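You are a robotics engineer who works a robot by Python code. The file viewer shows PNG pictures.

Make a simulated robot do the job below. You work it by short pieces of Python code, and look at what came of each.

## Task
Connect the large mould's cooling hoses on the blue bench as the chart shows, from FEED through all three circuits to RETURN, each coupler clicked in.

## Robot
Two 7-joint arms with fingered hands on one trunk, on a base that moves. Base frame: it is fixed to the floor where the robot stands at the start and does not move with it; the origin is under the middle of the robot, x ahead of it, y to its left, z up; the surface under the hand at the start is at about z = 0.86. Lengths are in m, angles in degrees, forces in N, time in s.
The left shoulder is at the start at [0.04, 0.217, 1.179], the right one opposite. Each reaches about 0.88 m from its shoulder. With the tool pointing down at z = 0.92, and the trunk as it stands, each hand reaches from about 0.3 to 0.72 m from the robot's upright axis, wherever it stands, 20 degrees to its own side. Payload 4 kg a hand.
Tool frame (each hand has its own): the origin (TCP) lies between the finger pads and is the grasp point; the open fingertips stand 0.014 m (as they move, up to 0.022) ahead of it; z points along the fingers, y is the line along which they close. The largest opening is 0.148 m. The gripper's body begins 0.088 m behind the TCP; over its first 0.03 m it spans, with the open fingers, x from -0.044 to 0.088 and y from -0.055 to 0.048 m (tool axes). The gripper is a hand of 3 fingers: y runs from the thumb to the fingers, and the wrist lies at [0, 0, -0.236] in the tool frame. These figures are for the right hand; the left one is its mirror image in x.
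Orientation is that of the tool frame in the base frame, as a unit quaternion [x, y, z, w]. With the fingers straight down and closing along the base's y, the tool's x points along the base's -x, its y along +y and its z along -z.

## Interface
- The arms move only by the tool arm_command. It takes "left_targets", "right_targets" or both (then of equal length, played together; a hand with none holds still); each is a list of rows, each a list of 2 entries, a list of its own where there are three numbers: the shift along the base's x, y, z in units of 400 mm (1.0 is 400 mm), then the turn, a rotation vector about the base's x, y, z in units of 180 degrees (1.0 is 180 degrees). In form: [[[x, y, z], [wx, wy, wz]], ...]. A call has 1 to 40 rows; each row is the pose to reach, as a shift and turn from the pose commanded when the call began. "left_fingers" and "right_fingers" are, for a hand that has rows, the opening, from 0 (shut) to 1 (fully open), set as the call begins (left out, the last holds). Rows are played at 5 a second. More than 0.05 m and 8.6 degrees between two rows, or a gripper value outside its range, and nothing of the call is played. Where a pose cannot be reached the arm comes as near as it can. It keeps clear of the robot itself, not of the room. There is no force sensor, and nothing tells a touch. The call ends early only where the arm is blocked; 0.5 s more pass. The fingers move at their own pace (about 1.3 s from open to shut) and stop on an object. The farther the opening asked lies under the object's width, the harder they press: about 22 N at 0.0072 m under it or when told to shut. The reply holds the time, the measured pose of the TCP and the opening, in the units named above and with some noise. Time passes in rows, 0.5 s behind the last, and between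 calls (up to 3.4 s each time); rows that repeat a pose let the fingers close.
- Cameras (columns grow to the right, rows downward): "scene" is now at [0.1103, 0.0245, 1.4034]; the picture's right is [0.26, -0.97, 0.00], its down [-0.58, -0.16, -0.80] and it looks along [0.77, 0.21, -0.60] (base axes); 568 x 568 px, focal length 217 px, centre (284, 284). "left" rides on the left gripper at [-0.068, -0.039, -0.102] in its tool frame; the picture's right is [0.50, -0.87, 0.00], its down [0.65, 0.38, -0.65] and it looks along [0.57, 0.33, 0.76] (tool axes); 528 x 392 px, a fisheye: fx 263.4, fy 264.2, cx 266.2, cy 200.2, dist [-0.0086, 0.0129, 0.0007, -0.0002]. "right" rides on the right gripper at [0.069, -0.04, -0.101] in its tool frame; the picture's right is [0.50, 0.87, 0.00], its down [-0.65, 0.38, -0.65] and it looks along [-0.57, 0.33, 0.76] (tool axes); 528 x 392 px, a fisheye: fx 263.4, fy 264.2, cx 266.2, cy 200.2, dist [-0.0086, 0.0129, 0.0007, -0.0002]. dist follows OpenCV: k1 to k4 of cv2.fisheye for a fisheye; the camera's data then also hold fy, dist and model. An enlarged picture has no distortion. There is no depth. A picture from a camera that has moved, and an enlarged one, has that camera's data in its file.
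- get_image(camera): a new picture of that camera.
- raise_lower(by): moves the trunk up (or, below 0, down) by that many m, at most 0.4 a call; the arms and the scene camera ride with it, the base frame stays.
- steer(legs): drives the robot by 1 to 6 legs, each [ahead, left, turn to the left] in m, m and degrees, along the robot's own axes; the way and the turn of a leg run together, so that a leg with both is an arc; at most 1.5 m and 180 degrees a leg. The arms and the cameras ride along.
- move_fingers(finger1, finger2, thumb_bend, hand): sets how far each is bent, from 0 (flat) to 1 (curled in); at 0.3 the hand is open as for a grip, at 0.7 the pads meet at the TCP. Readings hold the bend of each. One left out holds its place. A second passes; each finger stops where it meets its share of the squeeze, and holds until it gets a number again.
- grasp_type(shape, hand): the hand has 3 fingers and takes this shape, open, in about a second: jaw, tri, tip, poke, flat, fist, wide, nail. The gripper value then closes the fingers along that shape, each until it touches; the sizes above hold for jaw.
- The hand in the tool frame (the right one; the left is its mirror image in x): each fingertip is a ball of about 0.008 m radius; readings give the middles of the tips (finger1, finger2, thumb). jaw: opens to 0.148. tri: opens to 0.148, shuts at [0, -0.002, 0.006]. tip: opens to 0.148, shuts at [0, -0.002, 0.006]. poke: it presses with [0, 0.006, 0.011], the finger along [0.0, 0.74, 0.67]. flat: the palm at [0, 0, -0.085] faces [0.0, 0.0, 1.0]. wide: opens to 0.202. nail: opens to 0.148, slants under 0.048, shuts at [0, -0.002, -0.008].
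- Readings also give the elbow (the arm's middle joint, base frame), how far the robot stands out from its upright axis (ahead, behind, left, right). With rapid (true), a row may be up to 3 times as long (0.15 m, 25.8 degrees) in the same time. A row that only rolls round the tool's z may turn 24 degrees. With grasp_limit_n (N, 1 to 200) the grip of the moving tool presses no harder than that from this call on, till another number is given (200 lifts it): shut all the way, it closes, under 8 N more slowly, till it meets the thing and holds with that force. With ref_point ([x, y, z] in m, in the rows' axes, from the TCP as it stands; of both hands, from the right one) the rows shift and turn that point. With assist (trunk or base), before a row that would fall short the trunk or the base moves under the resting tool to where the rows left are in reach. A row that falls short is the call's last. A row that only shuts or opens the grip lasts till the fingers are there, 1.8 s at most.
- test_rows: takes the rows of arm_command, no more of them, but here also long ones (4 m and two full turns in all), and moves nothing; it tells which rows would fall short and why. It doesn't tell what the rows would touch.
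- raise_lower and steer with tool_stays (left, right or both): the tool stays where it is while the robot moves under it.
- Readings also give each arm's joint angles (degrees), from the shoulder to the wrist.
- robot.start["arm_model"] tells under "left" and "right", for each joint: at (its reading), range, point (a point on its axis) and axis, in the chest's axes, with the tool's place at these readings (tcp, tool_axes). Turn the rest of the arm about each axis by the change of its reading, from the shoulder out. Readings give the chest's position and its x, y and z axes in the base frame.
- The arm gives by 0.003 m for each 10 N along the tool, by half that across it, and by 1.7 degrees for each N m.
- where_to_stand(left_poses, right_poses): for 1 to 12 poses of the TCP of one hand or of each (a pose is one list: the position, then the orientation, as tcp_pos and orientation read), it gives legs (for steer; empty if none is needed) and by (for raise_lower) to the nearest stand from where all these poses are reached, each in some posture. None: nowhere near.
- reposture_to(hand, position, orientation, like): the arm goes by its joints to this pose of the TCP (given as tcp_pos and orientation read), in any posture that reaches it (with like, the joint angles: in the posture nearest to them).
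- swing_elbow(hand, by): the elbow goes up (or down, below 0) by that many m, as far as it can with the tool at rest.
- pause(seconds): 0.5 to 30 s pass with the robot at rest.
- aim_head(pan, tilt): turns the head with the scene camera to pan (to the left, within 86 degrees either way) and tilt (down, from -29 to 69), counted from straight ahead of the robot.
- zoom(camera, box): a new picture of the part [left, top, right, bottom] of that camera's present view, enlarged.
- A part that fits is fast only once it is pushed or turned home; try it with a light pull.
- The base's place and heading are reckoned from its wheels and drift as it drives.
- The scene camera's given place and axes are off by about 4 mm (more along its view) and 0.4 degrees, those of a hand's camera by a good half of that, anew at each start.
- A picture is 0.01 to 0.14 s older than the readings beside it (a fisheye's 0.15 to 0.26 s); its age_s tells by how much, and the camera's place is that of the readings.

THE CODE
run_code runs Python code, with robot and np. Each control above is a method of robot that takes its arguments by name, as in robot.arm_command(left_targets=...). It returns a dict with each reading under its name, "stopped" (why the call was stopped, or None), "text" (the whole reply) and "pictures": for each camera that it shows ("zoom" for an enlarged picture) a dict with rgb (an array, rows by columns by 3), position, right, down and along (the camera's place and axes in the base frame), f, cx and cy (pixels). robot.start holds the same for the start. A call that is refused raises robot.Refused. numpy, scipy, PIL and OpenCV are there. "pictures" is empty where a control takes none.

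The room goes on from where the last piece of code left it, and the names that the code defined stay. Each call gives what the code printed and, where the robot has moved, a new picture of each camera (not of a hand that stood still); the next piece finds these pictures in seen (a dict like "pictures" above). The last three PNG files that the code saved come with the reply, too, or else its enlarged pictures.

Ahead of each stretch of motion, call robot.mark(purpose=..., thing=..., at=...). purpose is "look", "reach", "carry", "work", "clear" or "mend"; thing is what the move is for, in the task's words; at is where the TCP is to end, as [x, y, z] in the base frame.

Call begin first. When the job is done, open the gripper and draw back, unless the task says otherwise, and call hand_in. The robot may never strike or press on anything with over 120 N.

Request:
begin()

```text
The code runs in /workdir/runs/start0.
time_s: 0.0
left_tcp_pos: [0.3634, 0.2698, 1.2986]
left_orientation: [0.001, 1.0, 0.0, 0.0]
left_gripper_width: 0.1478
left_shape: jaw
left_bend: [0.3, 0.3, 0.3]
left_fingertips: [[-0.0712, 0.041, 0.0063], [0.0708, 0.041, 0.0059], [-0.0003, -0.082, 0.0059]]
left_joint angles: [146.9, 45.5, -103.3, 95.4, -108.6, 149.8, -97.3]
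left_elbow: [0.1962, 0.4539, 1.4067]
right_tcp_pos: [0.3824, -0.0209, 1.2963]
right_orientation: [0.0, 1.0, 0.0, -0.001]
right_gripper_width: 0.148
right_shape: jaw
right_bend: [0.3, 0.3, 0.3]
right_fingertips: [[0.0706, 0.0405, 0.0056], [-0.0711, 0.0416, 0.0058], [-0.0001, -0.0822, 0.0063]]
right_joint angles: [132.2, 13.0, -83.1, 82.4, -103.3, 139.9, 115.1]
right_elbow: [0.3043, -0.2693, 1.4251]
trunk travel left (down, up): [-0.35, 0.156]
robot x, y, heading: [-0.0025, 0.0037, -0.0]
stands out: [0.465, 0.276, 0.533, 0.335]
chest position: [0.0048, 0.0017, 1.1777]
chest axes: [[1.0, 0.0, -0.0037], [0.0, 1.0, -0.0011], [0.0037, 0.0011, 1.0]]
head pan, tilt: [15.1, 36.6]
at 0 s; pictures: scene, right, left
```

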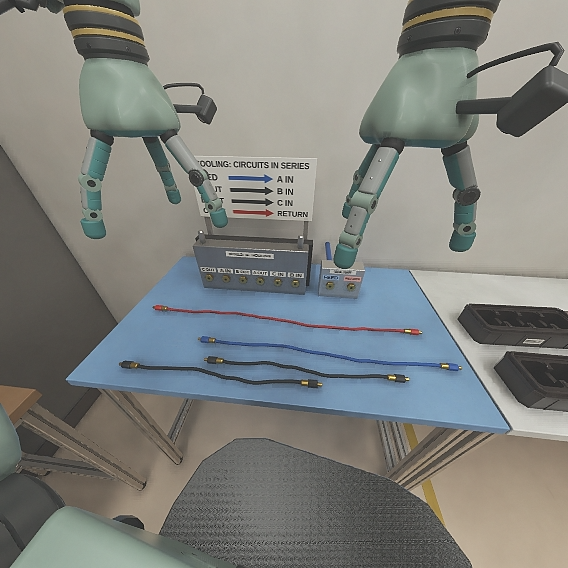

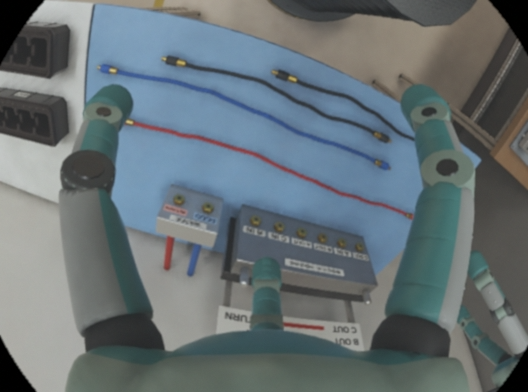

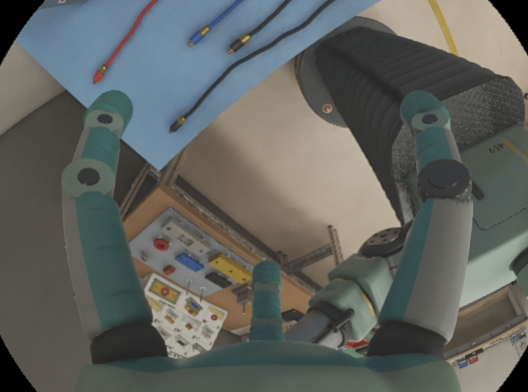

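```python
import numpy as np, cv2, json
from PIL import Image
print({k:v for k,v in robot.start.items() if k not in('pictures','text')})
for k,p in robot.start['pictures'].items(): print(k,{a:b for a,b in p.items() if a!='rgb'}, p['rgb'].shape)
z1=robot.zoom(camera='scene',box=[185,145,325,235])
z2=robot.zoom(camera='scene',box=[190,225,310,305])
z3=robot.zoom(camera='scene',box=[300,230,380,310])
print({a:b for a,b in z1['pictures']['zoom'].items() if a!='rgb'}, z1['pictures']['zoom']['rgb'].shape)
```

```text
{'stopped': None, 'time_s': 0.0, 'left_tcp_pos': [0.3634, 0.2698, 1.2986], 'left_orientation': [0.001, 1.0, 0.0, 0.0], 'left_gripper_width': 0.1478, 'left_shape': 'jaw', 'left_bend': [0.3, 0.3, 0.3], 'left_fingertips': [[-0.0712, 0.041, 0.0063], [0.0708, 0.041, 0.0059], [-0.0003, -0.082, 0.0059]], 'left_joint angles': [146.9, 45.5, -103.3, 95.4, -108.6, 149.8, -97.3], 'left_elbow': [0.1962, 0.4539, 1.4067], 'right_tcp_pos': [0.3824, -0.0209, 1.2963], 'right_orientation': [0.0, 1.0, 0.0, -0.001], 'right_gripper_width': 0.148, 'right_shape': 'jaw', 'right_bend': [0.3, 0.3, 0.3], 'right_fingertips': [[0.0706, 0.0405, 0.0056], [-0.0711, 0.0416, 0.0058], [-0.0001, -0.0822, 0.0063]], 'right_joint angles': [132.2, 13.0, -83.1, 82.4, -103.3, 139.9, 115.1], 'right_elbow': [0.3043, -0.2693, 1.4251], 'trunk travel left (down, up)': [-0.35, 0.156], 'robot x, y, heading': [-0.0025, 0.0037, -0.0], 'stands out': [0.465, 0.276, 0.533, 0.335], 'chest position': [0.0048, 0.0017, 1.1777], 'chest axes': [[1.0, 0.0, -0.0037], [0.0, 1.0, -0.0011], [0.0037, 0.0011, 1.0]], 'head pan, tilt': [15.1, 36.6], 'arm_model': {'left': {'at': [146.94, 45.54, -103.35, 95.4, -108.62, 149.75, -97.28], 'range': [[-66.0, 170.0], [-23.0, 147.0], [-147.0, 147.0], [2.0, 144.0], [-164.0, 164.0], [-164.0,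 164.0], [-172.0, 172.0]], 'point': [[0.0356, 0.1451, 0.0011], [0.0356, 0.2152, 0.0012], [0.0772, 0.2933, 0.0658], [0.1915, 0.4551, 0.2302], [0.2518, 0.4082, 0.2846], [0.3523, 0.2673, 0.3602], [0.3527, 0.2674, 0.3052]], 'axis': [[0.0, -1.0, -0.0011], [-0.8401, -0.0006, 0.5424], [-0.3799, -0.7131, -0.5892], [0.7281, 0.1624, -0.666], [-0.5323, 0.7461, -0.4], [-0.1131, 0.8582, 0.5008], [-0.0068, -0.0016, 1.0]], 'slides': [False, False, False, False, False, False, False], 'tcp': [0.3539, 0.2677, 0.1245], 'tool_axes': [[-1.0, -0.0001, -0.0068], [-0.0001, 1.0, 0.0016], [0.0068, 0.0016, -1.0]]}, 'right': {'at': [132.22, 13.04, -83.11, 82.4, -103.3, 139.85, 115.14], 'range': [[-66.0, 170.0], [-23.0, 147.0], [-147.0, 147.0], [2.0, 144.0], [-164.0, 164.0], [-164.0, 164.0], [-172.0, 172.0]], 'point': [[0.0356, -0.1478, 0.0008], [0.0356, -0.2179, 0.0007], [0.1144, -0.2427, 0.0727], [0.3008, -0.2715, 0.2479], [0.3377, -0.1996, 0.2955], [0.3715, -0.0242, 0.357], [0.3719, -0.0241, 0.302]], 'axis': [[0.0, -1.0, -0.0011], [0.6747, 0.0008, -0.7381], [0.7191, -0.2264, 0.657], [-0.6898, -0.1177, 0.7144], [0.1788, 0.9285, 0.3256], [-0.3644, 0.7847, -0.5014], [0.0066, 0.0015, -1.0]], 'slides': [False, False, False, False, False, False, False], 'tcp': [0.3731, -0.0239, 0.1213], 'tool_axes': [[-1.0, 0.0002, -0.0066], [0.0002, 1.0, 0.0015], [0.0066, 0.0015, -1.0]]}}}
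scene {'position': array([0.1103, 0.0245, 1.4034]), 'right': array([ 2.597e-01, -9.657e-01,  1.000e-04]), 'down': array([-0.579 , -0.1558, -0.8003]), 'along': array([ 0.7728,  0.2078, -0.5996]), 'f': 217.2, 'cx': 284.0, 'cy': 284.0, 'age_s': 0.04} (568, 568, 3)
right {'position': array([ 0.3145, -0.06  ,  1.3976]), 'right': array([-5.00e-01,  8.66e-01,  5.00e-04]), 'down': array([0.6556, 0.3781, 0.6536]), 'along': array([ 0.5659,  0.3271, -0.7568]), 'f': 263.4, 'cx': 266.2, 'cy': 200.2, 'fy': 264.2, 'dist': array([-0.0086,  0.0129,  0.0007, -0.0002]), 'model': 'fisheye', 'age_s': 0.174} (392, 528, 3)
left {'position': array([0.4323, 0.2309, 1.3997]), 'right': array([-0.5003, -0.8659,  0.0016]), 'down': array([-0.6549,  0.3797,  0.6533]), 'along': array([-0.5663,  0.3258, -0.7571]), 'f': 263.4, 'cx': 266.2, 'cy': 200.2, 'fy': 264.2, 'dist': array([-0.0086,  0.0129,  0.0007, -0.0002]), 'model': 'fisheye', 'age_s': 0.169} (392, 528, 3)
{'position': array([0.1103, 0.0245, 1.4034]), 'right': array([ 2.597e-01, -9.657e-01,  1.000e-04]), 'down': array([-0.579 , -0.1558, -0.8003]), 'along': array([ 0.7728,  0.2078, -0.5996]), 'f': 881.1, 'cx': 401.7, 'cy': 665.4, 'age_s': 0.04} (568, 568, 3)
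at 0 s; pictures: 002_zoom.png, 003_zoom.png, 004_zoom.png
```

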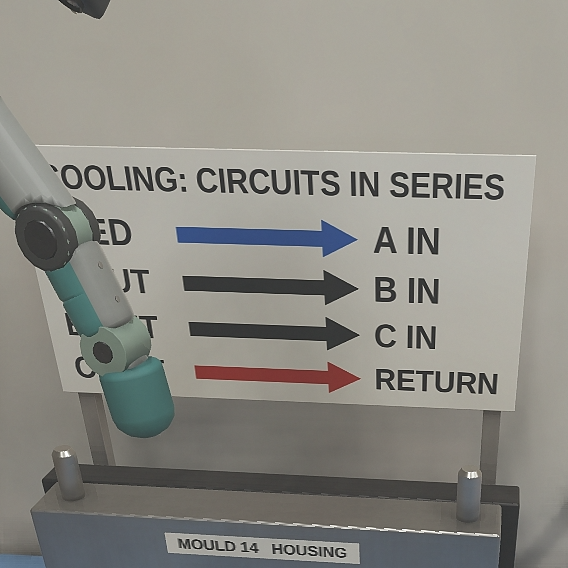

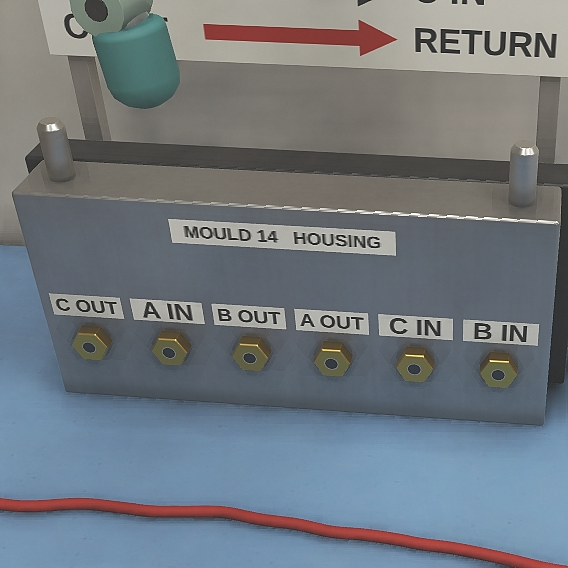

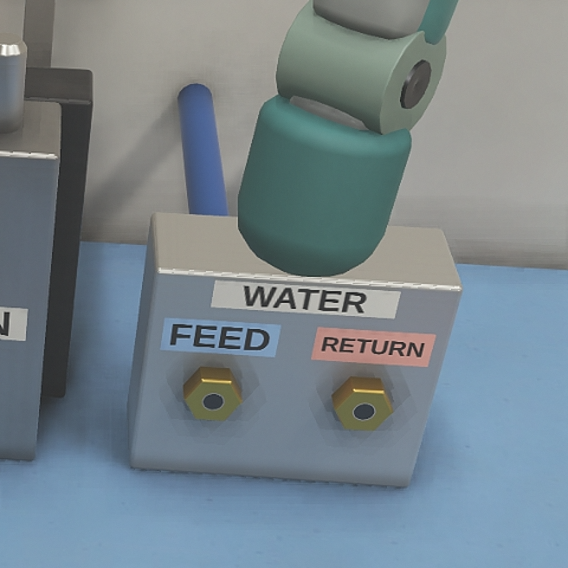

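```python
Z={}
def zm(name,cam,box):
    r=robot.zoom(camera=cam,box=box); Z[name]=r['pictures']['zoom']; return Z[name]
zm('hosesL','scene',[105,290,245,400])
zm('hosesR','scene',[290,300,480,410])
zm('r_ports','right',[140,160,390,340])
```

```text
at 0 s; pictures: 005_zoom.png, 006_zoom.png, 007_zoom.png
```

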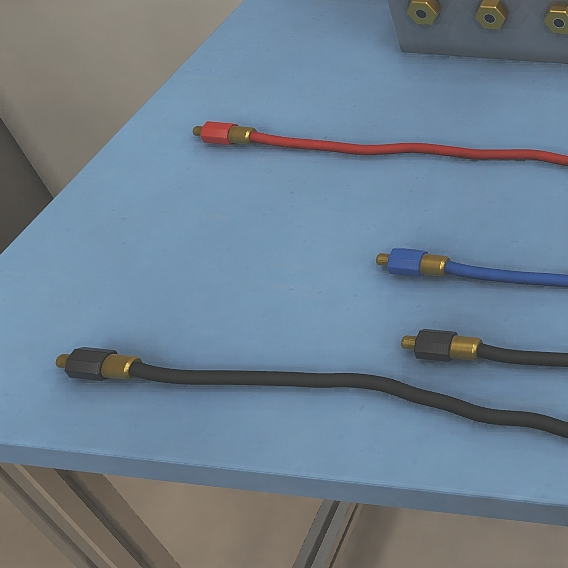

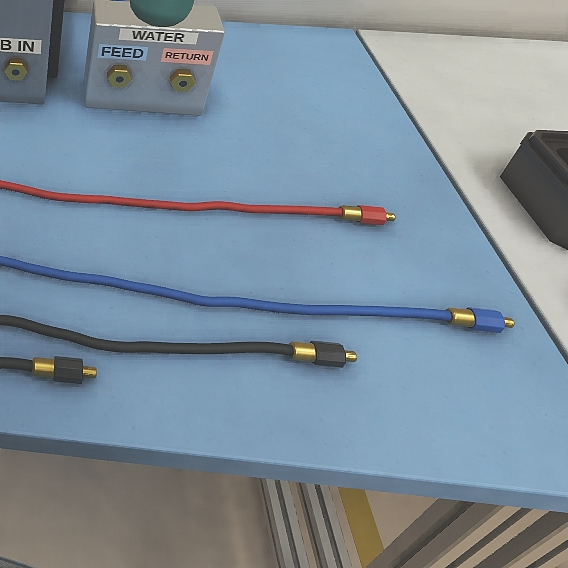

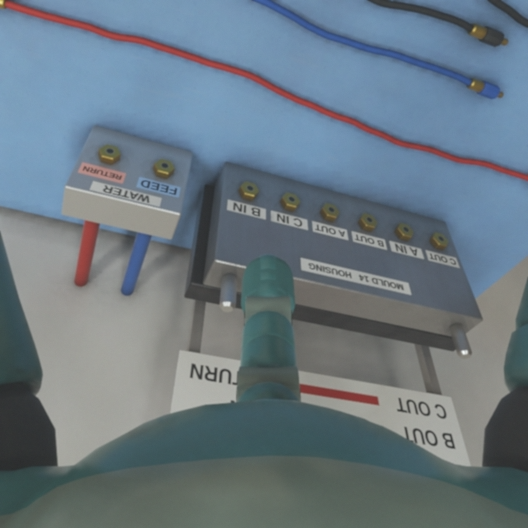

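```python
def ray(p,u,v):
    if p.get('model')=='fisheye':
        K=np.array([[p['f'],0,p['cx']],[0,p['fy'],p['cy']],[0,0,1.]])
        xd=(u-p['cx'])/p['f']; yd=(v-p['cy'])/p['fy']; td=np.hypot(xd,yd); k=p['dist']; th=td
        for i in range(20):
            f=th*(1+k[0]*th**2+k[1]*th**4+k[2]*th**6+k[3]*th**8)-td
            df=1+3*k[0]*th**2+5*k[1]*th**4+7*k[2]*th**6+9*k[3]*th**8
            th-=f/df
        s=np.sin(th)/max(td,1e-9); d=np.array([xd*s,yd*s,np.cos(th)])
    else:
        d=np.array([(u-p['cx'])/p['f'],(v-p['cy'])/p.get('fy',p['f']),1.])
    w=d[0]*np.array(p['right'])+d[1]*np.array(p['down'])+d[2]*np.array(p['along'])
    return np.array(p['position']),w/np.linalg.norm(w)
def proj(p,X):
    d=np.array(X,float)-np.array(p['position']); x,y,z=d@p['right'],d@p['down'],d@p['along']
    if p.get('model')=='fisheye':
        r=np.hypot(x,y); th=np.arctan2(r,z); k=p['dist']; td=th*(1+k[0]*th**2+k[1]*th**4+k[2]*th**6+k[3]*th**8)
        return np.array([p['cx']+p['f']*td*x/max(r,1e-9),p['cy']+p['fy']*td*y/max(r,1e-9)])
    return np.array([p['cx']+p['f']*x/z,p['cy']+p.get('fy',p['f'])*y/z])
def onz(p,u,v,z):
    o,d=ray(p,u,v); return o+d*(z-o[2])/d[2]
def tri(rays):
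    A=np.zeros((3,3));b=np.zeros(3)
    for o,d in rays:
        M=np.eye(3)-np.outer(d,d);A+=M;b+=M@o
    X=np.linalg.solve(A,b)
    return X,[float(np.linalg.norm(np.cross(X-o,d))) for o,d in rays]
np.set_printoptions(precision=4,suppress=True,linewidth=160)
zm('s_mL','scene',[195,255,255,315]); zm('s_mR','scene',[250,255,310,315]); zm('s_w','scene',[313,255,373,315])
for k in Z: print(k,{a:b for a,b in Z[k].items() if a!='rgb'})
```

```text
hosesL {'position': array([0.1103, 0.0245, 1.4034]), 'right': array([ 0.2597, -0.9657,  0.0001]), 'down': array([-0.579 , -0.1558, -0.8003]), 'along': array([ 0.7728,  0.2078, -0.5996]), 'f': 881.1, 'cx': 726.2, 'cy': 36.5, 'age_s': 0.04}
hosesR {'position': array([0.1103, 0.0245, 1.4034]), 'right': array([ 0.2597, -0.9657,  0.0001]), 'down': array([-0.579 , -0.1558, -0.8003]), 'along': array([ 0.7728,  0.2078, -0.5996]), 'f': 649.2, 'cx': -17.9, 'cy': 71.7, 'age_s': 0.04}
r_ports {'position': array([ 0.3145, -0.06  ,  1.3976]), 'right': array([-0.5   ,  0.866 ,  0.0005]), 'down': array([0.6556, 0.3781, 0.6536]), 'along': array([ 0.5659,  0.3271, -0.7568]), 'f': 458.5, 'cx': 266.8, 'cy': 154.6, 'age_s': 0.174}
s_mL {'position': array([0.1103, 0.0245, 1.4034]), 'right': array([ 0.2597, -0.9657,  0.0001]), 'down': array([-0.579 , -0.1558, -0.8003]), 'along': array([ 0.7728,  0.2078, -0.5996]), 'f': 2055.9, 'cx': 842.5, 'cy': 274.5, 'age_s': 0.04}
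s_mR {'position': array([0.1103, 0.0245, 1.4034]), 'right': array([ 0.2597, -0.9657,  0.0001]), 'down': array([-0.579 , -0.1558, -0.8003]), 'along': array([ 0.7728,  0.2078, -0.5996]), 'f': 2055.9, 'cx': 321.9, 'cy': 274.5, 'age_s': 0.04}
s_w {'position': array([0.1103, 0.0245, 1.4034]), 'right': array([ 0.2597, -0.9657,  0.0001]), 'down': array([-0.579 , -0.1558, -0.8003]), 'along': array([ 0.7728,  0.2078, -0.5996]), 'f': 2055.9, 'cx': -274.5, 'cy': 274.5, 'age_s': 0.04}
at 0 s; pictures: 008_zoom.png, 009_zoom.png, 010_zoom.png
```

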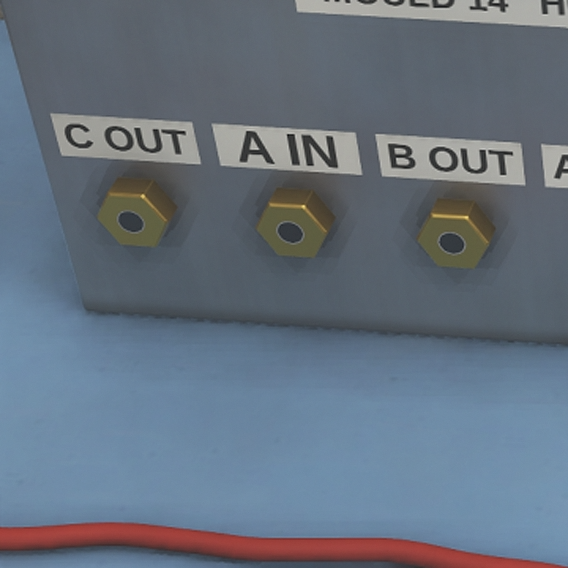

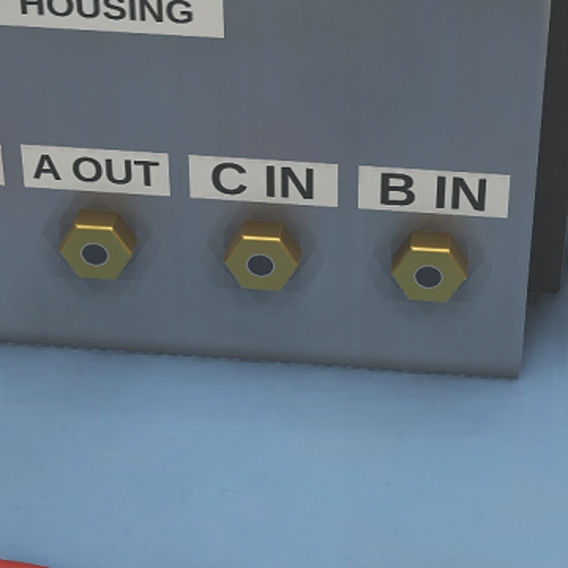

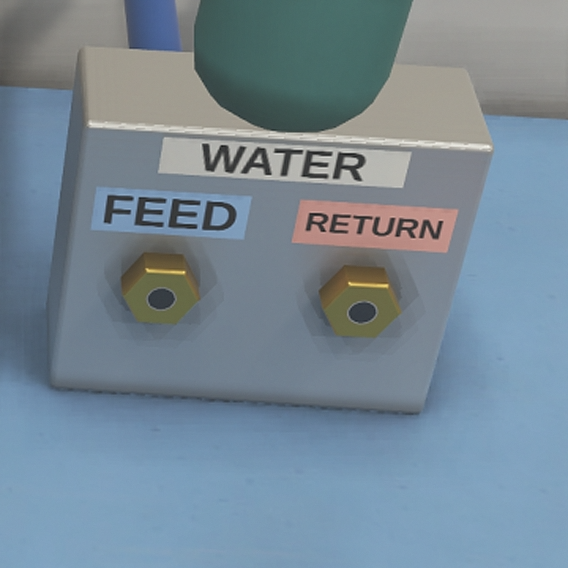

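```python
zm('r_m','right',[240,185,380,300]); zm('r_w','right',[150,175,230,255]); zm('r_h1','right',[85,35,205,140])
for k in ['r_m','r_w','r_h1']: print(k,{a:b for a,b in Z[k].items() if a!='rgb'},Z[k]['rgb'].shape)
```

```text
r_m {'position': array([ 0.3145, -0.06  ,  1.3976]), 'right': array([-0.5   ,  0.866 ,  0.0005]), 'down': array([0.6556, 0.3781, 0.6536]), 'along': array([ 0.5659,  0.3271, -0.7568]), 'f': 891.6, 'cx': 93.2, 'cy': 101.1, 'age_s': 0.174} (528, 528, 3)
r_w {'position': array([ 0.3145, -0.06  ,  1.3976]), 'right': array([-0.5   ,  0.866 ,  0.0005]), 'down': array([0.6556, 0.3781, 0.6536]), 'along': array([ 0.5659,  0.3271, -0.7568]), 'f': 1544.6, 'cx': 742.0, 'cy': 168.9, 'age_s': 0.174} (528, 528, 3)
r_h1 {'position': array([ 0.3145, -0.06  ,  1.3976]), 'right': array([-0.5   ,  0.866 ,  0.0005]), 'down': array([0.6556, 0.3781, 0.6536]), 'along': array([ 0.5659,  0.3271, -0.7568]), 'f': 708.1, 'cx': 698.4, 'cy': 665.0, 'age_s': 0.174} (528, 528, 3)
at 0 s; pictures: 011_zoom.png, 012_zoom.png, 013_zoom.png
```

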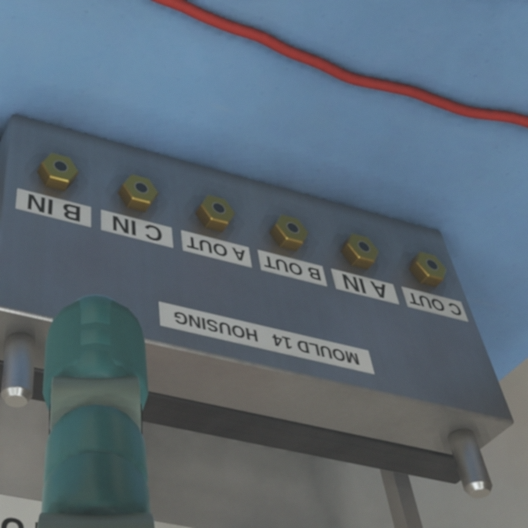

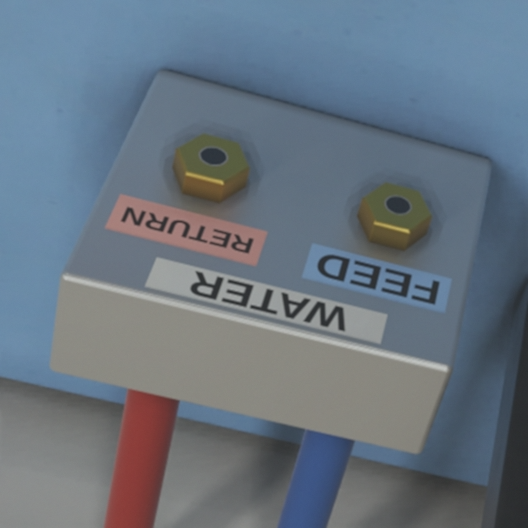

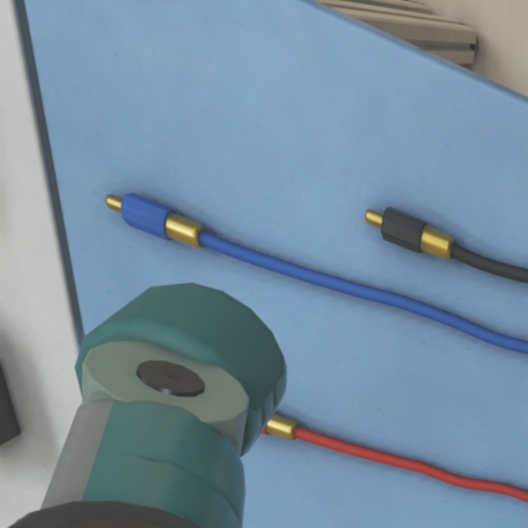

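```python
obs={'COUT':[('s_mL',131,222),('r_m',432,265)],'AIN':[('s_mL',289.5,232.5),('r_m',363,246.5)],'BOUT':[('s_mL',451.5,243),('r_m',291,227)],
'AOUT':[('s_mR',94,254),('r_m',217,207)],'CIN':[('s_mR',260,265),('r_m',141,187)],'BIN':[('s_mR',428,276.5),('r_m',60,166)],
'FEED':[('s_w',161,299),('r_w',397,205)],'RETURN':[('s_w',362,312.5),('r_w',213,156)],
'wTL':[('s_w',86,124),('r_w',448,368)],'wTR':[('s_w',493,148),('r_w',63,275)],'wBL':[('s_w',52,387),('r_w',491,159)],'wBR':[('s_w',424,412),('r_w',161,69)],
'mBL':[('s_mL',86,310),('r_m',439,230)],'mBR':[('s_mR',519,378),('r_m',14,114)],
'blueR':[('hosesR',514,323),('r_h1',107,201)],'blk1R':[('hosesR',356,357),('r_h1',367,216)]}
P={}
for k,o in obs.items():
    X,e=tri([ray(Z[n],u,v) for n,u,v in o]); P[k]=X; print(k,X,np.array(e))
```

```text
COUT [0.6745 0.4662 0.9355] [0.0005 0.0005]
AIN [0.6864 0.4041 0.9336] [0.0003 0.0003]
BOUT [0.6974 0.3404 0.9327] [0.0002 0.0002]
AOUT [0.7075 0.2767 0.9325] [0.0004 0.0004]
CIN [0.7154 0.2124 0.9346] [0.0011 0.0011]
BIN [0.7266 0.1493 0.9337] [0.0015 0.0015]
FEED [0.7471 0.0273 0.9326] [0.0023 0.0023]
RETURN [ 0.7593 -0.0456  0.932 ] [0.0027 0.0027]
wTL [0.7522 0.0628 1.0013] [0.0016 0.0016]
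wTR [ 0.7728 -0.0777  1.0026] [0.0029 0.0029]
wBL [0.7527 0.0639 0.8768] [0.0022 0.0022]
wBR [ 0.7748 -0.078   0.8779] [0.0035 0.0035]
mBL [0.6812 0.5038 0.878 ] [0.0005 0.0005]
mBR [0.7416 0.1146 0.88  ] [0.0026 0.0026]
blueR [ 0.5634 -0.3542  0.863 ] [0.0036 0.0036]
blk1R [ 0.4867 -0.2066  0.8689] [0.0033 0.0033]
at 0 s; pictures: none, as the robot has not moved
```

```python
zm('l_h','left',[80,0,270,150]); zm('s_c1','scene',[110,345,150,385]); zm('s_c2','scene',[192,328,236,372])
for k in ['l_h']: print(k,{a:b for a,b in Z[k].items() if a!='rgb'},Z[k]['rgb'].shape)
```

```text
l_h {'position': array([0.4323, 0.2309, 1.3997]), 'right': array([-0.5003, -0.8659,  0.0016]), 'down': array([-0.6549,  0.3797,  0.6533]), 'along': array([-0.5663,  0.3258, -0.7571]), 'f': 457.4, 'cx': 519.5, 'cy': 586.3, 'age_s': 0.169} (528, 528, 3)
at 0 s; pictures: 014_zoom.png, 015_zoom.png, 016_zoom.png
```

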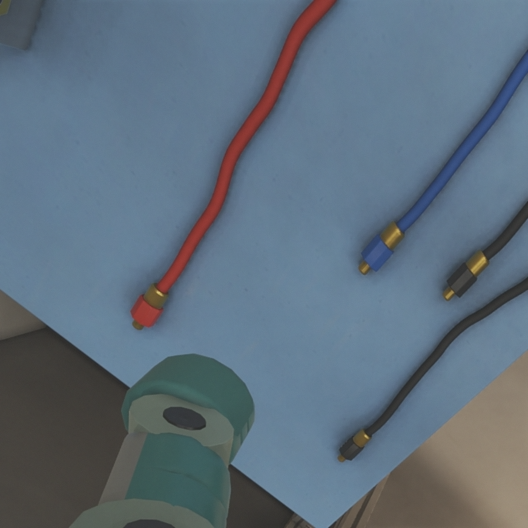

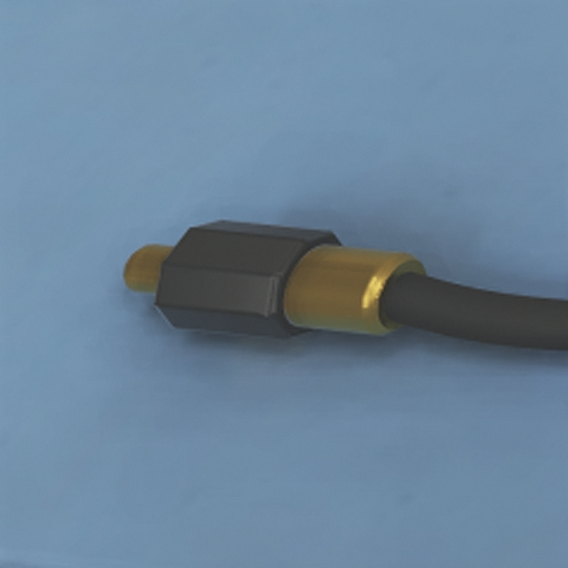

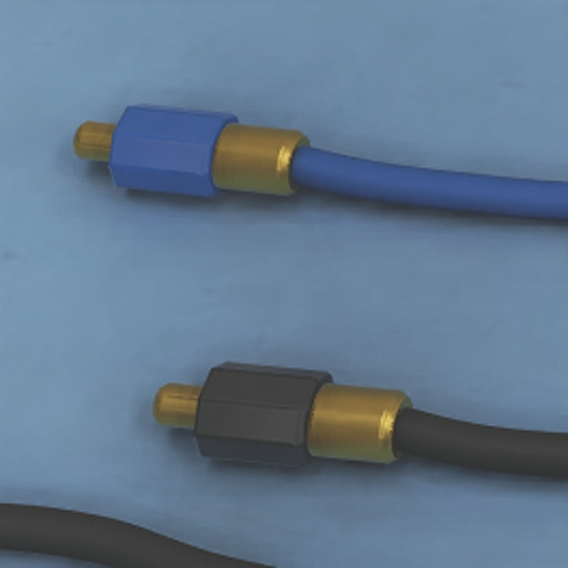

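```python
zm('s_c3','scene',[292,364,332,404]); zm('s_c4','scene',[380,358,420,398]); zm('r_h2','right',[260,55,430,225])
```

```text
at 0 s; pictures: 017_zoom.png, 018_zoom.png, 019_zoom.png
```

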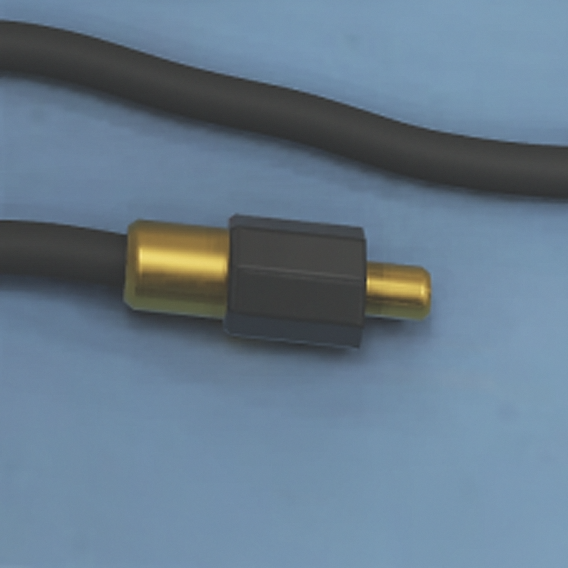

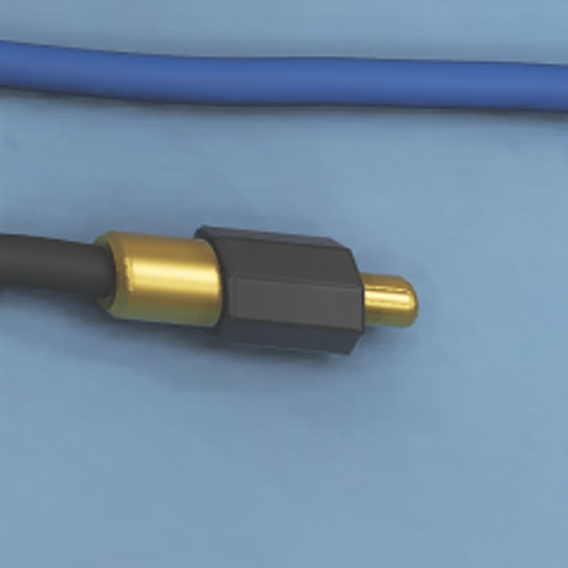

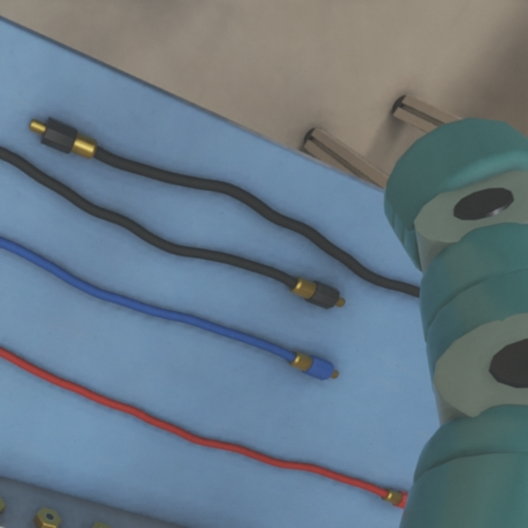

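```python
zm('s_handR','scene',[320,80,520,280]); zm('s_c5','scene',[398,318,468,388]); zm('s_c6','scene',[142,290,182,330])
```

```text
at 0 s; pictures: 020_zoom.png, 021_zoom.png, 022_zoom.png
```

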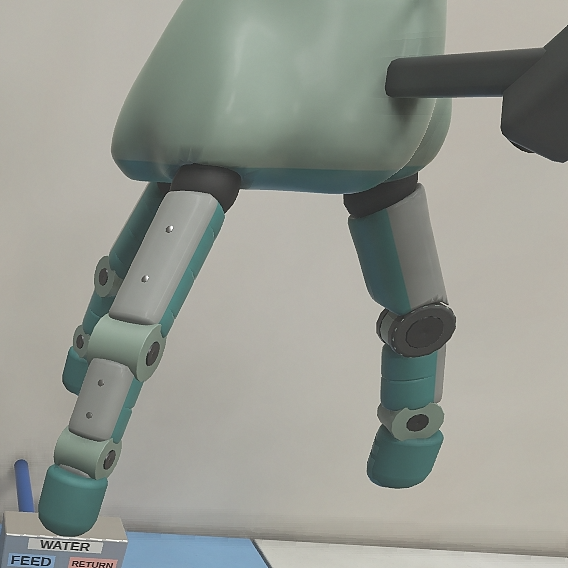

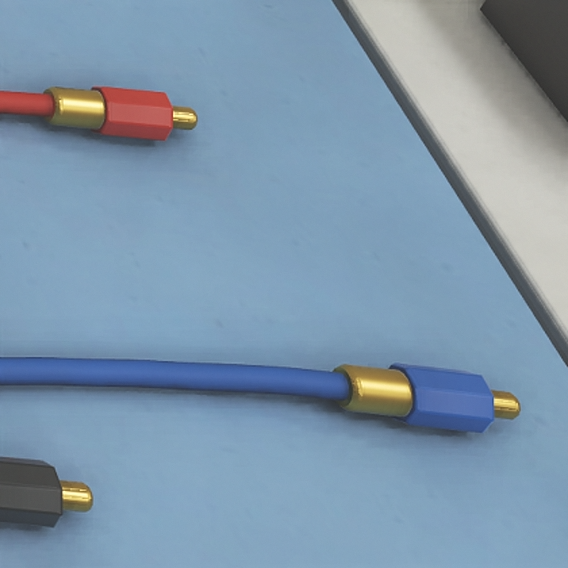

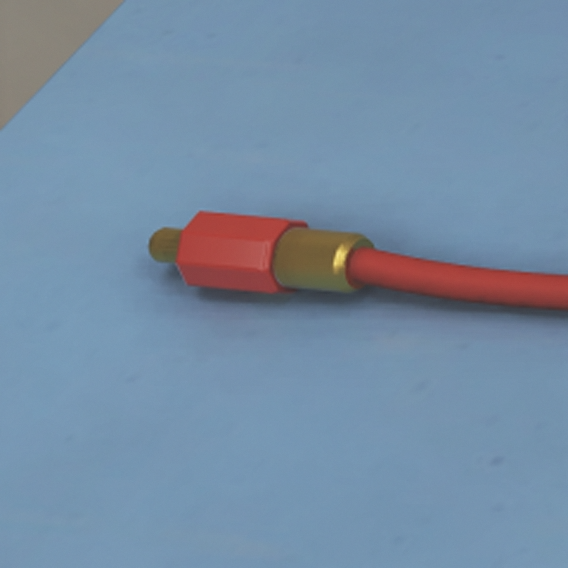

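```python
from scipy.optimize import least_squares
from scipy.spatial.transform import Rotation as Rot
obs2=dict(obs)
obs2.update({
'blueR':[('s_c5',517,406),('r_h1',108,201)],'blk1R':[('s_c4',412,301),('r_h1',368,216)],
'blk2R':[('s_c3',430,293),('r_h2',32,124)],
'blk1L':[('s_c2',160,405),('r_h2',342,303),('l_h',447,296)],
'blueL':[('s_c2',81,141),('r_h2',335,375),('l_h',363,270)],
'blk2L':[('s_c1',133,268),('l_h',342,459)],
'redL':[('s_c6',158,245),('l_h',138,324)],
'blk1Lf':[('s_c2',398,430),('r_h2',296,285),('l_h',484,255)],
'blueLf':[('s_c2',297,164),('r_h2',296,358),('l_h',399,229)],
'blk2Rf':[('s_c3',127,265),('r_h2',95,151)],
'blueRf':[('s_c5',346,387),('r_h1',200,236)],'blk1Rf':[('s_c4',110,272),('r_h1',450,247)],
'blk2Lf':[('s_c1',395,298),('l_h',367,434)],'redLf':[('s_c6',355,264),('l_h',161,290)],
})
obs2['mBL']=obs2['mBL']+[('l_h',26,48)]
def camof(n): return {'s':0,'h':0,'r':1,'l':2}[n[0]]
def adj(p,c):
    q=dict(p); R=Rot.from_rotvec(c[3:]).as_matrix(); q['position']=np.array(p['position'])+c[:3]
    for k in('right','down','along'): q[k]=R@np.array(p[k])
    return q
keys=list(obs2)
X0=np.array([tri([ray(Z[n],u,v) for n,u,v in obs2[k]])[0] for k in keys])
def res(x):
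    C=x[:18].reshape(3,6); X=x[18:].reshape(-1,3); r=[]
    for k,Xk in zip(keys,X):
        for n,u,v in obs2[k]:
            p=adj(Z[n],C[camof(n)]); s=max(1.0,p['f']/800)
            r+=list((proj(p,Xk)-[u,v])/s)
    for i,(sp,sa) in enumerate([(.003,.005),(.0018,.003),(.0018,.003)]):
        r+=list(C[i,:3]/sp)+list(C[i,3:]/sa)
    zs=np.array([X[keys.index(k),2] for k in keys if k[:3] in('blu','blk','red')]); r+=list((zs-zs.mean())/.001)
    zp=np.array([X[keys.index(k),2] for k in keys[:8]]); r+=list((zp-zp.mean())/.0003)
    return np.array(r)
s=least_squares(res,np.r_[np.zeros(18),X0.ravel()],loss='soft_l1')
C=s.x[:18].reshape(3,6); print(C[:,:3],np.degrees(C[:,3:]),s.cost)
for k,a,b in zip(keys,X0,s.x[18:].reshape(-1,3)): print(k,a,b); P[k]=b
```

```text
[[ 0.0015  0.0037 -0.0023]
 [ 0.0002 -0.0015  0.    ]
 [-0.0007  0.0003  0.0007]] [[-0.3106  0.0204  0.2862]
 [-0.1223 -0.0421 -0.0654]
 [ 0.0817  0.0495 -0.0139]] 15.159313900250499
COUT [0.6745 0.4662 0.9355] [0.6902 0.4839 0.9163]
AIN [0.6864 0.4041 0.9336] [0.701  0.418  0.9163]
BOUT [0.6974 0.3404 0.9327] [0.7118 0.3518 0.9163]
AOUT [0.7075 0.2767 0.9325] [0.7224 0.2862 0.9163]
CIN [0.7154 0.2124 0.9346] [0.7331 0.2213 0.9163]
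BIN [0.7266 0.1493 0.9337] [0.7442 0.1558 0.9163]
FEED [0.7471 0.0273 0.9326] [0.7649 0.0296 0.9163]
RETURN [ 0.7593 -0.0456  0.932 ] [ 0.7772 -0.0456  0.9163]
wTL [0.7522 0.0628 1.0013] [0.7744 0.0673 0.9836]
wTR [ 0.7728 -0.0777  1.0026] [ 0.7958 -0.0789  0.9858]
wBL [0.7527 0.0639 0.8768] [0.7707 0.0672 0.8585]
wBR [ 0.7748 -0.078   0.8779] [ 0.7921 -0.079   0.8618]
mBL [0.6885 0.5116 0.8708] [0.6951 0.5201 0.8591]
mBR [0.7416 0.1146 0.88  ] [0.7591 0.1196 0.8617]
blueR [ 0.5628 -0.3532  0.8636] [ 0.562  -0.3507  0.8678]
blk1R [ 0.4855 -0.2053  0.8716] [ 0.4884 -0.2064  0.8681]
blk2R [0.4102 0.0078 0.8766] [0.4137 0.008  0.8682]
blk1L [0.3987 0.3315 0.8732] [0.3988 0.3335 0.868 ]
blueL [0.4563 0.3877 0.8737] [0.4569 0.3905 0.8679]
blk2L [0.3252 0.5433 0.8754] [0.3238 0.5487 0.8683]
redL [0.536  0.6157 0.8773] [0.5373 0.6239 0.8679]
blk1Lf [0.4077 0.2818 0.8711] [0.4077 0.2827 0.8676]
blueLf [0.4624 0.3369 0.8749] [0.4636 0.3396 0.8682]
blk2Rf [0.4025 0.0604 0.8747] [0.405  0.061  0.8679]
blueRf [ 0.5533 -0.2985  0.8668] [ 0.5542 -0.298   0.8679]
blk1Rf [ 0.4765 -0.154   0.8721] [ 0.4795 -0.155   0.8681]
blk2Lf [0.334  0.4953 0.8718] [0.3326 0.4971 0.8678]
redLf [0.543  0.5664 0.8769] [0.5442 0.5733 0.8681]
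at 0 s; pictures: none, as the robot has not moved
```

```python
CS=C[0].copy()
def S(p): return adj(p,CS)
pp=np.array([P[k] for k in keys[:8]]); d=np.linalg.svd(pp-pp.mean(0))[2][0]; d*=np.sign(d[1]); d[2]=0; d/=np.linalg.norm(d)
V=d; U=np.array([d[1],-d[0],0]); print('angle',np.degrees(np.arctan2(U[1],U[0])))
uv=lambda X: np.array([X@U,X@V,X[2]])
P['redR']=onz(S(Z['s_c5']),194,118,0.868); P['redRf']=onz(S(Z['s_c5']),52,104,0.868)
for k in P: print(k,uv(P[k]))
sc=S(robot.start['pictures']['scene'])
for nm,(a,b) in {'FL':(66,379),'FR':(510,429),'BR':(409,270),'BL':(184,256)}.items(): print(nm,uv(onz(sc,a,b,0.859)))
AM=robot.start['arm_model']
def fk(side,q,full=False):
    m=AM[side]; R=np.eye(3); t=np.zeros(3); pts=[];axs=[]
    for i in range(7):
        a=np.array(m['axis'][i]); a=a/np.linalg.norm(a); p=np.array(m['point'][i])
        pts.append(R@p+t); axs.append(R@a)
        Ri=Rot.from_rotvec(a*np.radians(q[i]-m['at'][i])).as_matrix()
        t=t+R@(p-Ri@p); R=R@Ri
    T=R@np.array(m['tcp'])+t; A=R@np.array(m['tool_axes']).T
    return (T,A,np.array(pts),np.array(axs)) if full else (T,A)
print(fk('right',AM['right']['at']))
for sd in('left','right'):
    ax=np.array(AM[sd]['axis']); print([round(float(np.degrees(np.arccos(ax[i]@ax[i+1])))) for i in range(6)])
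```

```text
angle 9.336841605666887
COUT [0.7596 0.3655 0.9163]
AIN [0.7596 0.2988 0.9163]
BOUT [0.7595 0.2317 0.9163]
AOUT [0.7592 0.1653 0.9163]
CIN [0.7593 0.0994 0.9163]
BIN [0.7596 0.033  0.9163]
FEED [ 0.7596 -0.0948  0.9163]
RETURN [ 0.7595 -0.1711  0.9163]
wTL [ 0.775  -0.0593  0.9836]
wTR [ 0.7725 -0.2069  0.9858]
wBL [ 0.7713 -0.0588  0.8585]
wBR [ 0.7688 -0.2064  0.8618]
mBL [0.7702 0.4005 0.8591]
mBR [ 0.7684 -0.0052  0.8617]
blueR [ 0.4977 -0.4372  0.8678]
blk1R [ 0.4484 -0.2829  0.8681]
blk2R [ 0.4095 -0.0592  0.8682]
blk1L [0.4477 0.2643 0.868 ]
blueL [0.5142 0.3112 0.8679]
blk2L [0.4086 0.4889 0.8683]
redL [0.6314 0.5285 0.8679]
blk1Lf [0.4481 0.2128 0.8676]
blueLf [0.5125 0.2599 0.8682]
blk2Rf [ 0.4095 -0.0055  0.8679]
blueRf [ 0.4985 -0.3839  0.8679]
blk1Rf [ 0.448  -0.2308  0.8681]
blk2Lf [0.4089 0.4366 0.8678]
redLf [0.63   0.4774 0.8681]
redR [ 0.6148 -0.379   0.868 ]
redRf [ 0.6161 -0.3262  0.868 ]
FL [0.3581 0.6048 0.859 ]
FR [ 0.3574 -0.47    0.859 ]
BR [ 1.0015 -0.474   0.859 ]
BL [1.0075 0.6022 0.859 ]
(array([ 0.3731, -0.0239,  0.1213]), array([[-1.    ,  0.0002,  0.0066],
       [ 0.0002,  1.    ,  0.0015],
       [-0.0066,  0.0015, -1.    ]]))
[90, 90, 90, 90, 60, 60]
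[90, 90, 90, 90, 60, 60]
at 0 s; pictures: none, as the robot has not moved
```

```python
def Rz(a): return Rot.from_euler('z',a,degrees=True).as_matrix()
def toolR(side,head,tilt,roll=0,spin=0):
    # head: direction (deg) that the nipple points to; camera on the hose side
    n=np.array([1.,0,0]); a=np.radians(tilt)
    z=np.array([np.sin(a),0,-np.cos(a)]); f=np.array([np.cos(a),0,np.sin(a)])
    x=-f if side=='right' else f
    R=np.c_[x,np.cross(z,x),z]
    sg=1 if side=='right' else -1
    return Rz(head)@Rot.from_euler('x',roll*sg,degrees=True).as_matrix()@R@Rz(spin*sg)
def ik(side,T,A,q0,w=0.002):
    rg=np.array(AM[side]['range'])
    q0=np.clip(q0,rg[:,0]+1,rg[:,1]-1)
    def r(q):
        t,a=fk(side,q); return np.r_[(t-T)*10,Rot.from_matrix(a@A.T).as_rotvec()*3,np.radians(q-q0)*w]
    s=least_squares(r,q0,bounds=(rg[:,0],rg[:,1]),x_scale=50,max_nfev=60)
    return s.x,np.linalg.norm(s.fun[:6])
def follow(side,T0,A0,T1,A1,q,n=8):
    rv=Rot.from_matrix(A1@A0.T).as_rotvec(); worst=0
    for s_ in np.linspace(0,1,n+1)[1:]:
        q,e=ik(side,T0+(T1-T0)*s_,Rot.from_rotvec(rv*s_).as_matrix()@A0,q); worst=max(worst,e)
    return q,worst
chest=np.array([0.03,0.08,1.178])
import time;t0=time.time()
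for side,picks,ports in [('right',[('blueR',-90),('blk1R',-90),('blk2R',-90),('redR',-90)],['FEED','BIN','CIN','RETURN']),('left',[('blueL',90),('blk1L',90),('blk2L',90),('redL',90)],['AIN','AOUT','BOUT','COUT'])]:
    qs=np.array(AM['right']['at']); 
    for (pk,h),pt in zip(picks,ports):
        Ti=uv(P[pt])-[0.02,0,0]-chest; Ai=toolR(side,0,25)
        q,e=ik(side,Ti,Ai,qs); el=fk(side,q,True)[2][3]+chest
        Tp=uv(P[pk])-Rz(h)@[0.03,0,0]-chest; Ap=toolR(side,h,25)
        q2,e2=follow(side,Ti,Ai,Tp,Ap,q)
        print(side,pt,q.round(),round(e,3),el.round(2),'|',pk,q2.round(),round(e2,3),(fk(side,q2,True)[2][3]+chest).round(2))
print(time.time()-t0)
```

```text
right FEED [  86.   23.  -92.   64. -132.   79.  113.] 0.0 [ 0.41 -0.25  1.15] | blueR [  69.   61.  -78.   97. -164.  123.  172.] 0.0 [ 0.26 -0.44  1.11]
right BIN [  87.    7.  -94.   54. -133.   81.  119.] 0.0 [ 0.43 -0.15  1.16] | blk1R [  73.   51.  -79.  107. -164.  143.  172.] 0.635 [ 0.31 -0.4   1.11]
right CIN [  87.   -5.  -96.   42. -130.   80.  118.] 0.0 [ 0.43 -0.08  1.16] | blk2R [  81.   13.  -90.   86. -164.  163.  172.] 1.277 [ 0.42 -0.19  1.12]
right RETURN [  87.   31.  -94.   65. -126.   75.  107.] 0.0 [ 0.39 -0.3   1.16] | redR [  80.   40.  -91.   68. -153.  113.  172.] 0.0 [ 0.36 -0.35  1.13]
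left AIN [  85.   28.  -91.   65. -130.   78.  109.] 0.0 [0.4  0.44 1.15] | blueL [  79.   24.  -86.   82. -164.  146.  172.] 0.703 [0.41 0.42 1.12]
left AOUT [  86.   13.  -93.   59. -133.   81.  118.] 0.0 [0.43 0.35 1.16] | blk1L [  79.   21.  -87.   88. -164.  156.  172.] 1.059 [0.41 0.4  1.12]
left BOUT [  88.   21.  -97.   64. -128.   77.  116.] 0.0 [0.42 0.4  1.16] | blk2L [  66.   62.  -73.  116. -164.  140.  172.] 0.579 [0.25 0.6  1.11]
left COUT [  85.   34.  -90.   63. -126.   75.  102.] 0.0 [0.38 0.47 1.15] | redL [  82.   37.  -94.   62. -150.  110.  172.] 0.0 [0.37 0.49 1.13]
15.326464653015137
at 0 s; pictures: none, as the robot has not moved
```

```python
def rodr(a,t):
    K=np.array([[0,-a[2],a[1]],[a[2],0,-a[0]],[-a[1],a[0],0]]); return np.eye(3)+np.sin(t)*K+(1-np.cos(t))*K@K
MOD={s:(np.array([np.array(a)/np.linalg.norm(a) for a in AM[s]['axis']]),np.array(AM[s]['point']),np.array(AM[s]['at']),np.array(AM[s]['tcp']),Rot.from_matrix(np.array(AM[s]['tool_axes']).T).as_matrix(),np.array(AM[s]['range'])) for s in AM if s in('left','right')}
def fk(side,q,full=False):
    ax,pt,at,tcp,A0,rg=MOD[side]; R=np.eye(3); t=np.zeros(3); pts=np.zeros((7,3));axs=np.zeros((7,3)); dq=np.radians(np.array(q)-at)
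    for i in range(7):
        pts[i]=R@pt[i]+t; axs[i]=R@ax[i]; Ri=rodr(ax[i],dq[i]); t=t+R@(pt[i]-Ri@pt[i]); R=R@Ri
    return (R@tcp+t,R@A0,pts,axs) if full else (R@tcp+t,R@A0)
def ik(side,T,A,q0,it=40,lim=True,center=0.0):
    rg=MOD[side][5]; q=np.array(q0,float)
    for k in range(it):
        t,a,pts,axs=fk(side,q,True)
        e=np.r_[T-t,0.3*cv2.Rodrigues(A@a.T)[0].ravel()]
        if np.linalg.norm(e)<2e-5: break
        J=np.r_[np.cross(axs,t-pts).T,0.3*axs.T]
        for rep in range(3):
            dq=np.degrees(J.T@np.linalg.solve(J@J.T+1e-4*np.eye(6),e))
            if not lim: break
            bad=((q<=rg[:,0]+1e-6)&(dq<0))|((q>=rg[:,1]-1e-6)&(dq>0))
            if not bad.any(): break
            J[:,bad]=0
        m=np.abs(dq).max(); q=q+dq*min(1,20/max(m,1e-9))
        if lim: q=np.clip(q,rg[:,0],rg[:,1])
    return q,np.linalg.norm(e)
rng=np.random.default_rng(0)
def sols(side,T,A,n=60):
    rg=MOD[side][5]; out=[]
    for i in range(n):
        q0=np.r_[rng.uniform([20,0,-130,40],[150,80,-20,110]),rng.uniform(-160,160,3)]
        q,e=ik(side,T,A,q0,lim=False)
        q=(q+180)%360-180
        if e<1e-3: out.append(q)
    return np.array(out)
def show(side,T,A,lab):
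    Q=sols(side,T-chest,A,90); rg=MOD[side][5]
    ok=[q for q in Q if (q[:4]>rg[:4,0]).all() and (q[:4]<rg[:4,1]).all() and q[0]>0 and q[2]<0]
    print(lab)
    for br in(1,-1):
        L=sorted([q for q in ok if q[5]*br>0],key=lambda q:fk(side,q,True)[2][3][2])
        for q in [L[i] for i in sorted(set(np.linspace(0,len(L)-1,5).astype(int)))] if L else []:
            print('   ',q.round(),(fk(side,q,True)[2][3]+chest).round(2))
t0=time.time()
show('right',uv(P['BIN'])-[0.02,0,0],toolR('right',0,25),'BIN')
show('right',uv(P['blk1R'])+[0,.03,0],toolR('right',-90,25),'blk1R')
show('right',uv(P['blk2R'])+[0,.03,0],toolR('right',-90,25),'blk2R')
print(time.time()-t0)
```

```text
BIN
    [ 61. -13. -11.  54. 139. 113.  69.] [ 0.39 -0.05  1.03]
    [ 69.   0. -47.  54. 177. 106.  92.] [ 0.41 -0.12  1.07]
    [  83.    7.  -84.   54. -143.   87.  115.] [ 0.43 -0.15  1.14]
    [  93.    5. -110.   54. -116.   71.  125.] [ 0.43 -0.14  1.19]
    [ 103.   -1. -138.   54.  -82.   52.  128.] [ 0.43 -0.11  1.24]
    [  61.  -14.  -10.   54.   32. -113.  -37.] [ 0.39 -0.05  1.03]
    [  73.    3.  -59.   54.   73. -101.  -17.] [ 0.42 -0.13  1.09]
    [ 85.   7. -89.  54.  91. -84. -15.] [ 0.43 -0.15  1.15]
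    [ 88.   6. -99.  54.  96. -78. -15.] [ 0.43 -0.15  1.17]
    [ 105.   -4. -146.   54.  134.  -47.  -29.] [ 0.42 -0.1   1.25]
blk1R
    [ 59.  48. -68. 117. 149. 180. 150.] [ 0.3  -0.39  1.05]
    [  78.   50.  -93.  117. -162.  135. -163.] [ 0.32 -0.4   1.12]
    [  89.   48. -109.  117. -148.  119. -150.] [ 0.33 -0.39  1.17]
    [  96.   46. -118.  117. -141.  111. -144.] [ 0.34 -0.38  1.19]
    [ 109.   39. -139.  117. -126.   90. -131.] [ 0.35 -0.35  1.26]
    [  60.   48.  -69.  117.  141. -172.  142.] [ 0.3  -0.39  1.06]
    [  68.   49.  -80.  117.  125. -149.  125.] [ 0.31 -0.4   1.09]
    [  82.   49.  -98.  117.  116. -129.  115.] [ 0.32 -0.4   1.14]
    [ 101.   44. -126.  117.  109. -103.  106.] [ 0.34 -0.37  1.22]
    [ 111.   36. -142.  117.  106.  -86.  101.] [ 0.36 -0.34  1.27]
blk2R
    [  72.   16.  -88.  113.  179.  167. -161.] [ 0.41 -0.21  1.07]
    [  79.   16.  -96.  113. -156.  143. -138.] [ 0.42 -0.21  1.11]
    [  84.   15. -102.  113. -145.  132. -129.] [ 0.42 -0.2   1.14]
    [  91.   13. -111.  113. -132.  117. -119.] [ 0.43 -0.19  1.18]
    [ 115.   -5. -142.  113.  -92.   68. -103.] [ 0.4  -0.09  1.31]
    [  72.   16.  -88.  113.  154. -168.  174.] [ 0.41 -0.21  1.07]
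    [  77.   16.  -94.  113.  140. -149.  159.] [ 0.42 -0.21  1.1 ]
    [  83.   15. -101.  113.  133. -134.  149.] [ 0.42 -0.2   1.13]
    [  89.   13. -109.  113.  128. -121.  141.] [ 0.43 -0.2   1.17]
    [ 118.   -9. -146.  113.  127.  -60.  109.] [ 0.39 -0.06  1.33]
2.6416525840759277
at 0 s; pictures: none, as the robot has not moved
```

```python
robot.mark(purpose='reach',thing='blue hose couplers',at=[0.3824,-0.0209,1.2963])
r=robot.move_fingers(finger1=0.69,finger2=0.69,thumb_bend=0.49,hand='right')
r=robot.move_fingers(finger1=0.69,finger2=0.69,thumb_bend=0.49,hand='left')
print(r['text'])
zm('s_handR2','scene',[320,80,520,280]); zm('s_handL2','scene',[60,70,240,250]); zm('chart','scene',[185,145,325,235])
```

```text
time_s: 4.2
left_tcp_pos: [0.3624, 0.2692, 1.3]
left_orientation: [0.001, 1.0, -0.001, -0.001]
left_gripper_width: 0.0376
left_shape: fingers
left_bend: [0.69, 0.69, 0.49]
left_fingertips: [[-0.0098, 0.0057, 0.0059], [0.0091, 0.0054, 0.0062], [-0.0007, -0.0472, 0.0057]]
left_joint angles: [147.0, 45.4, -103.2, 95.4, -108.5, 149.9, -97.1]
left_elbow: [0.1968, 0.4548, 1.4069]
right_tcp_pos: [0.3826, -0.0212, 1.2972]
right_orientation: [0.0, 1.0, -0.001, -0.001]
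right_gripper_width: 0.037
right_shape: fingers
right_bend: [0.69, 0.69, 0.49]
right_fingertips: [[0.0083, 0.0053, 0.0064], [-0.0079, 0.0053, 0.0061], [0.0003, -0.0471, 0.006]]
right_joint angles: [132.4, 13.2, -83.2, 82.5, -103.2, 140.1, 115.0]
right_elbow: [0.3047, -0.273, 1.4255]
trunk travel left (down, up): [-0.35, 0.156]
robot x, y, heading: [-0.0025, 0.0037, -0.0]
stands out: [0.457, 0.276, 0.532, 0.336]
chest position: [0.0048, 0.0017, 1.1777]
chest axes: [[1.0, 0.0, -0.0037], [0.0, 1.0, -0.0011], [0.0037, 0.0011, 1.0]]
head pan, tilt: [15.1, 36.6]
at 4 s; pictures: scene, right, left, 025_zoom.png, 026_zoom.png, 027_zoom.png
```

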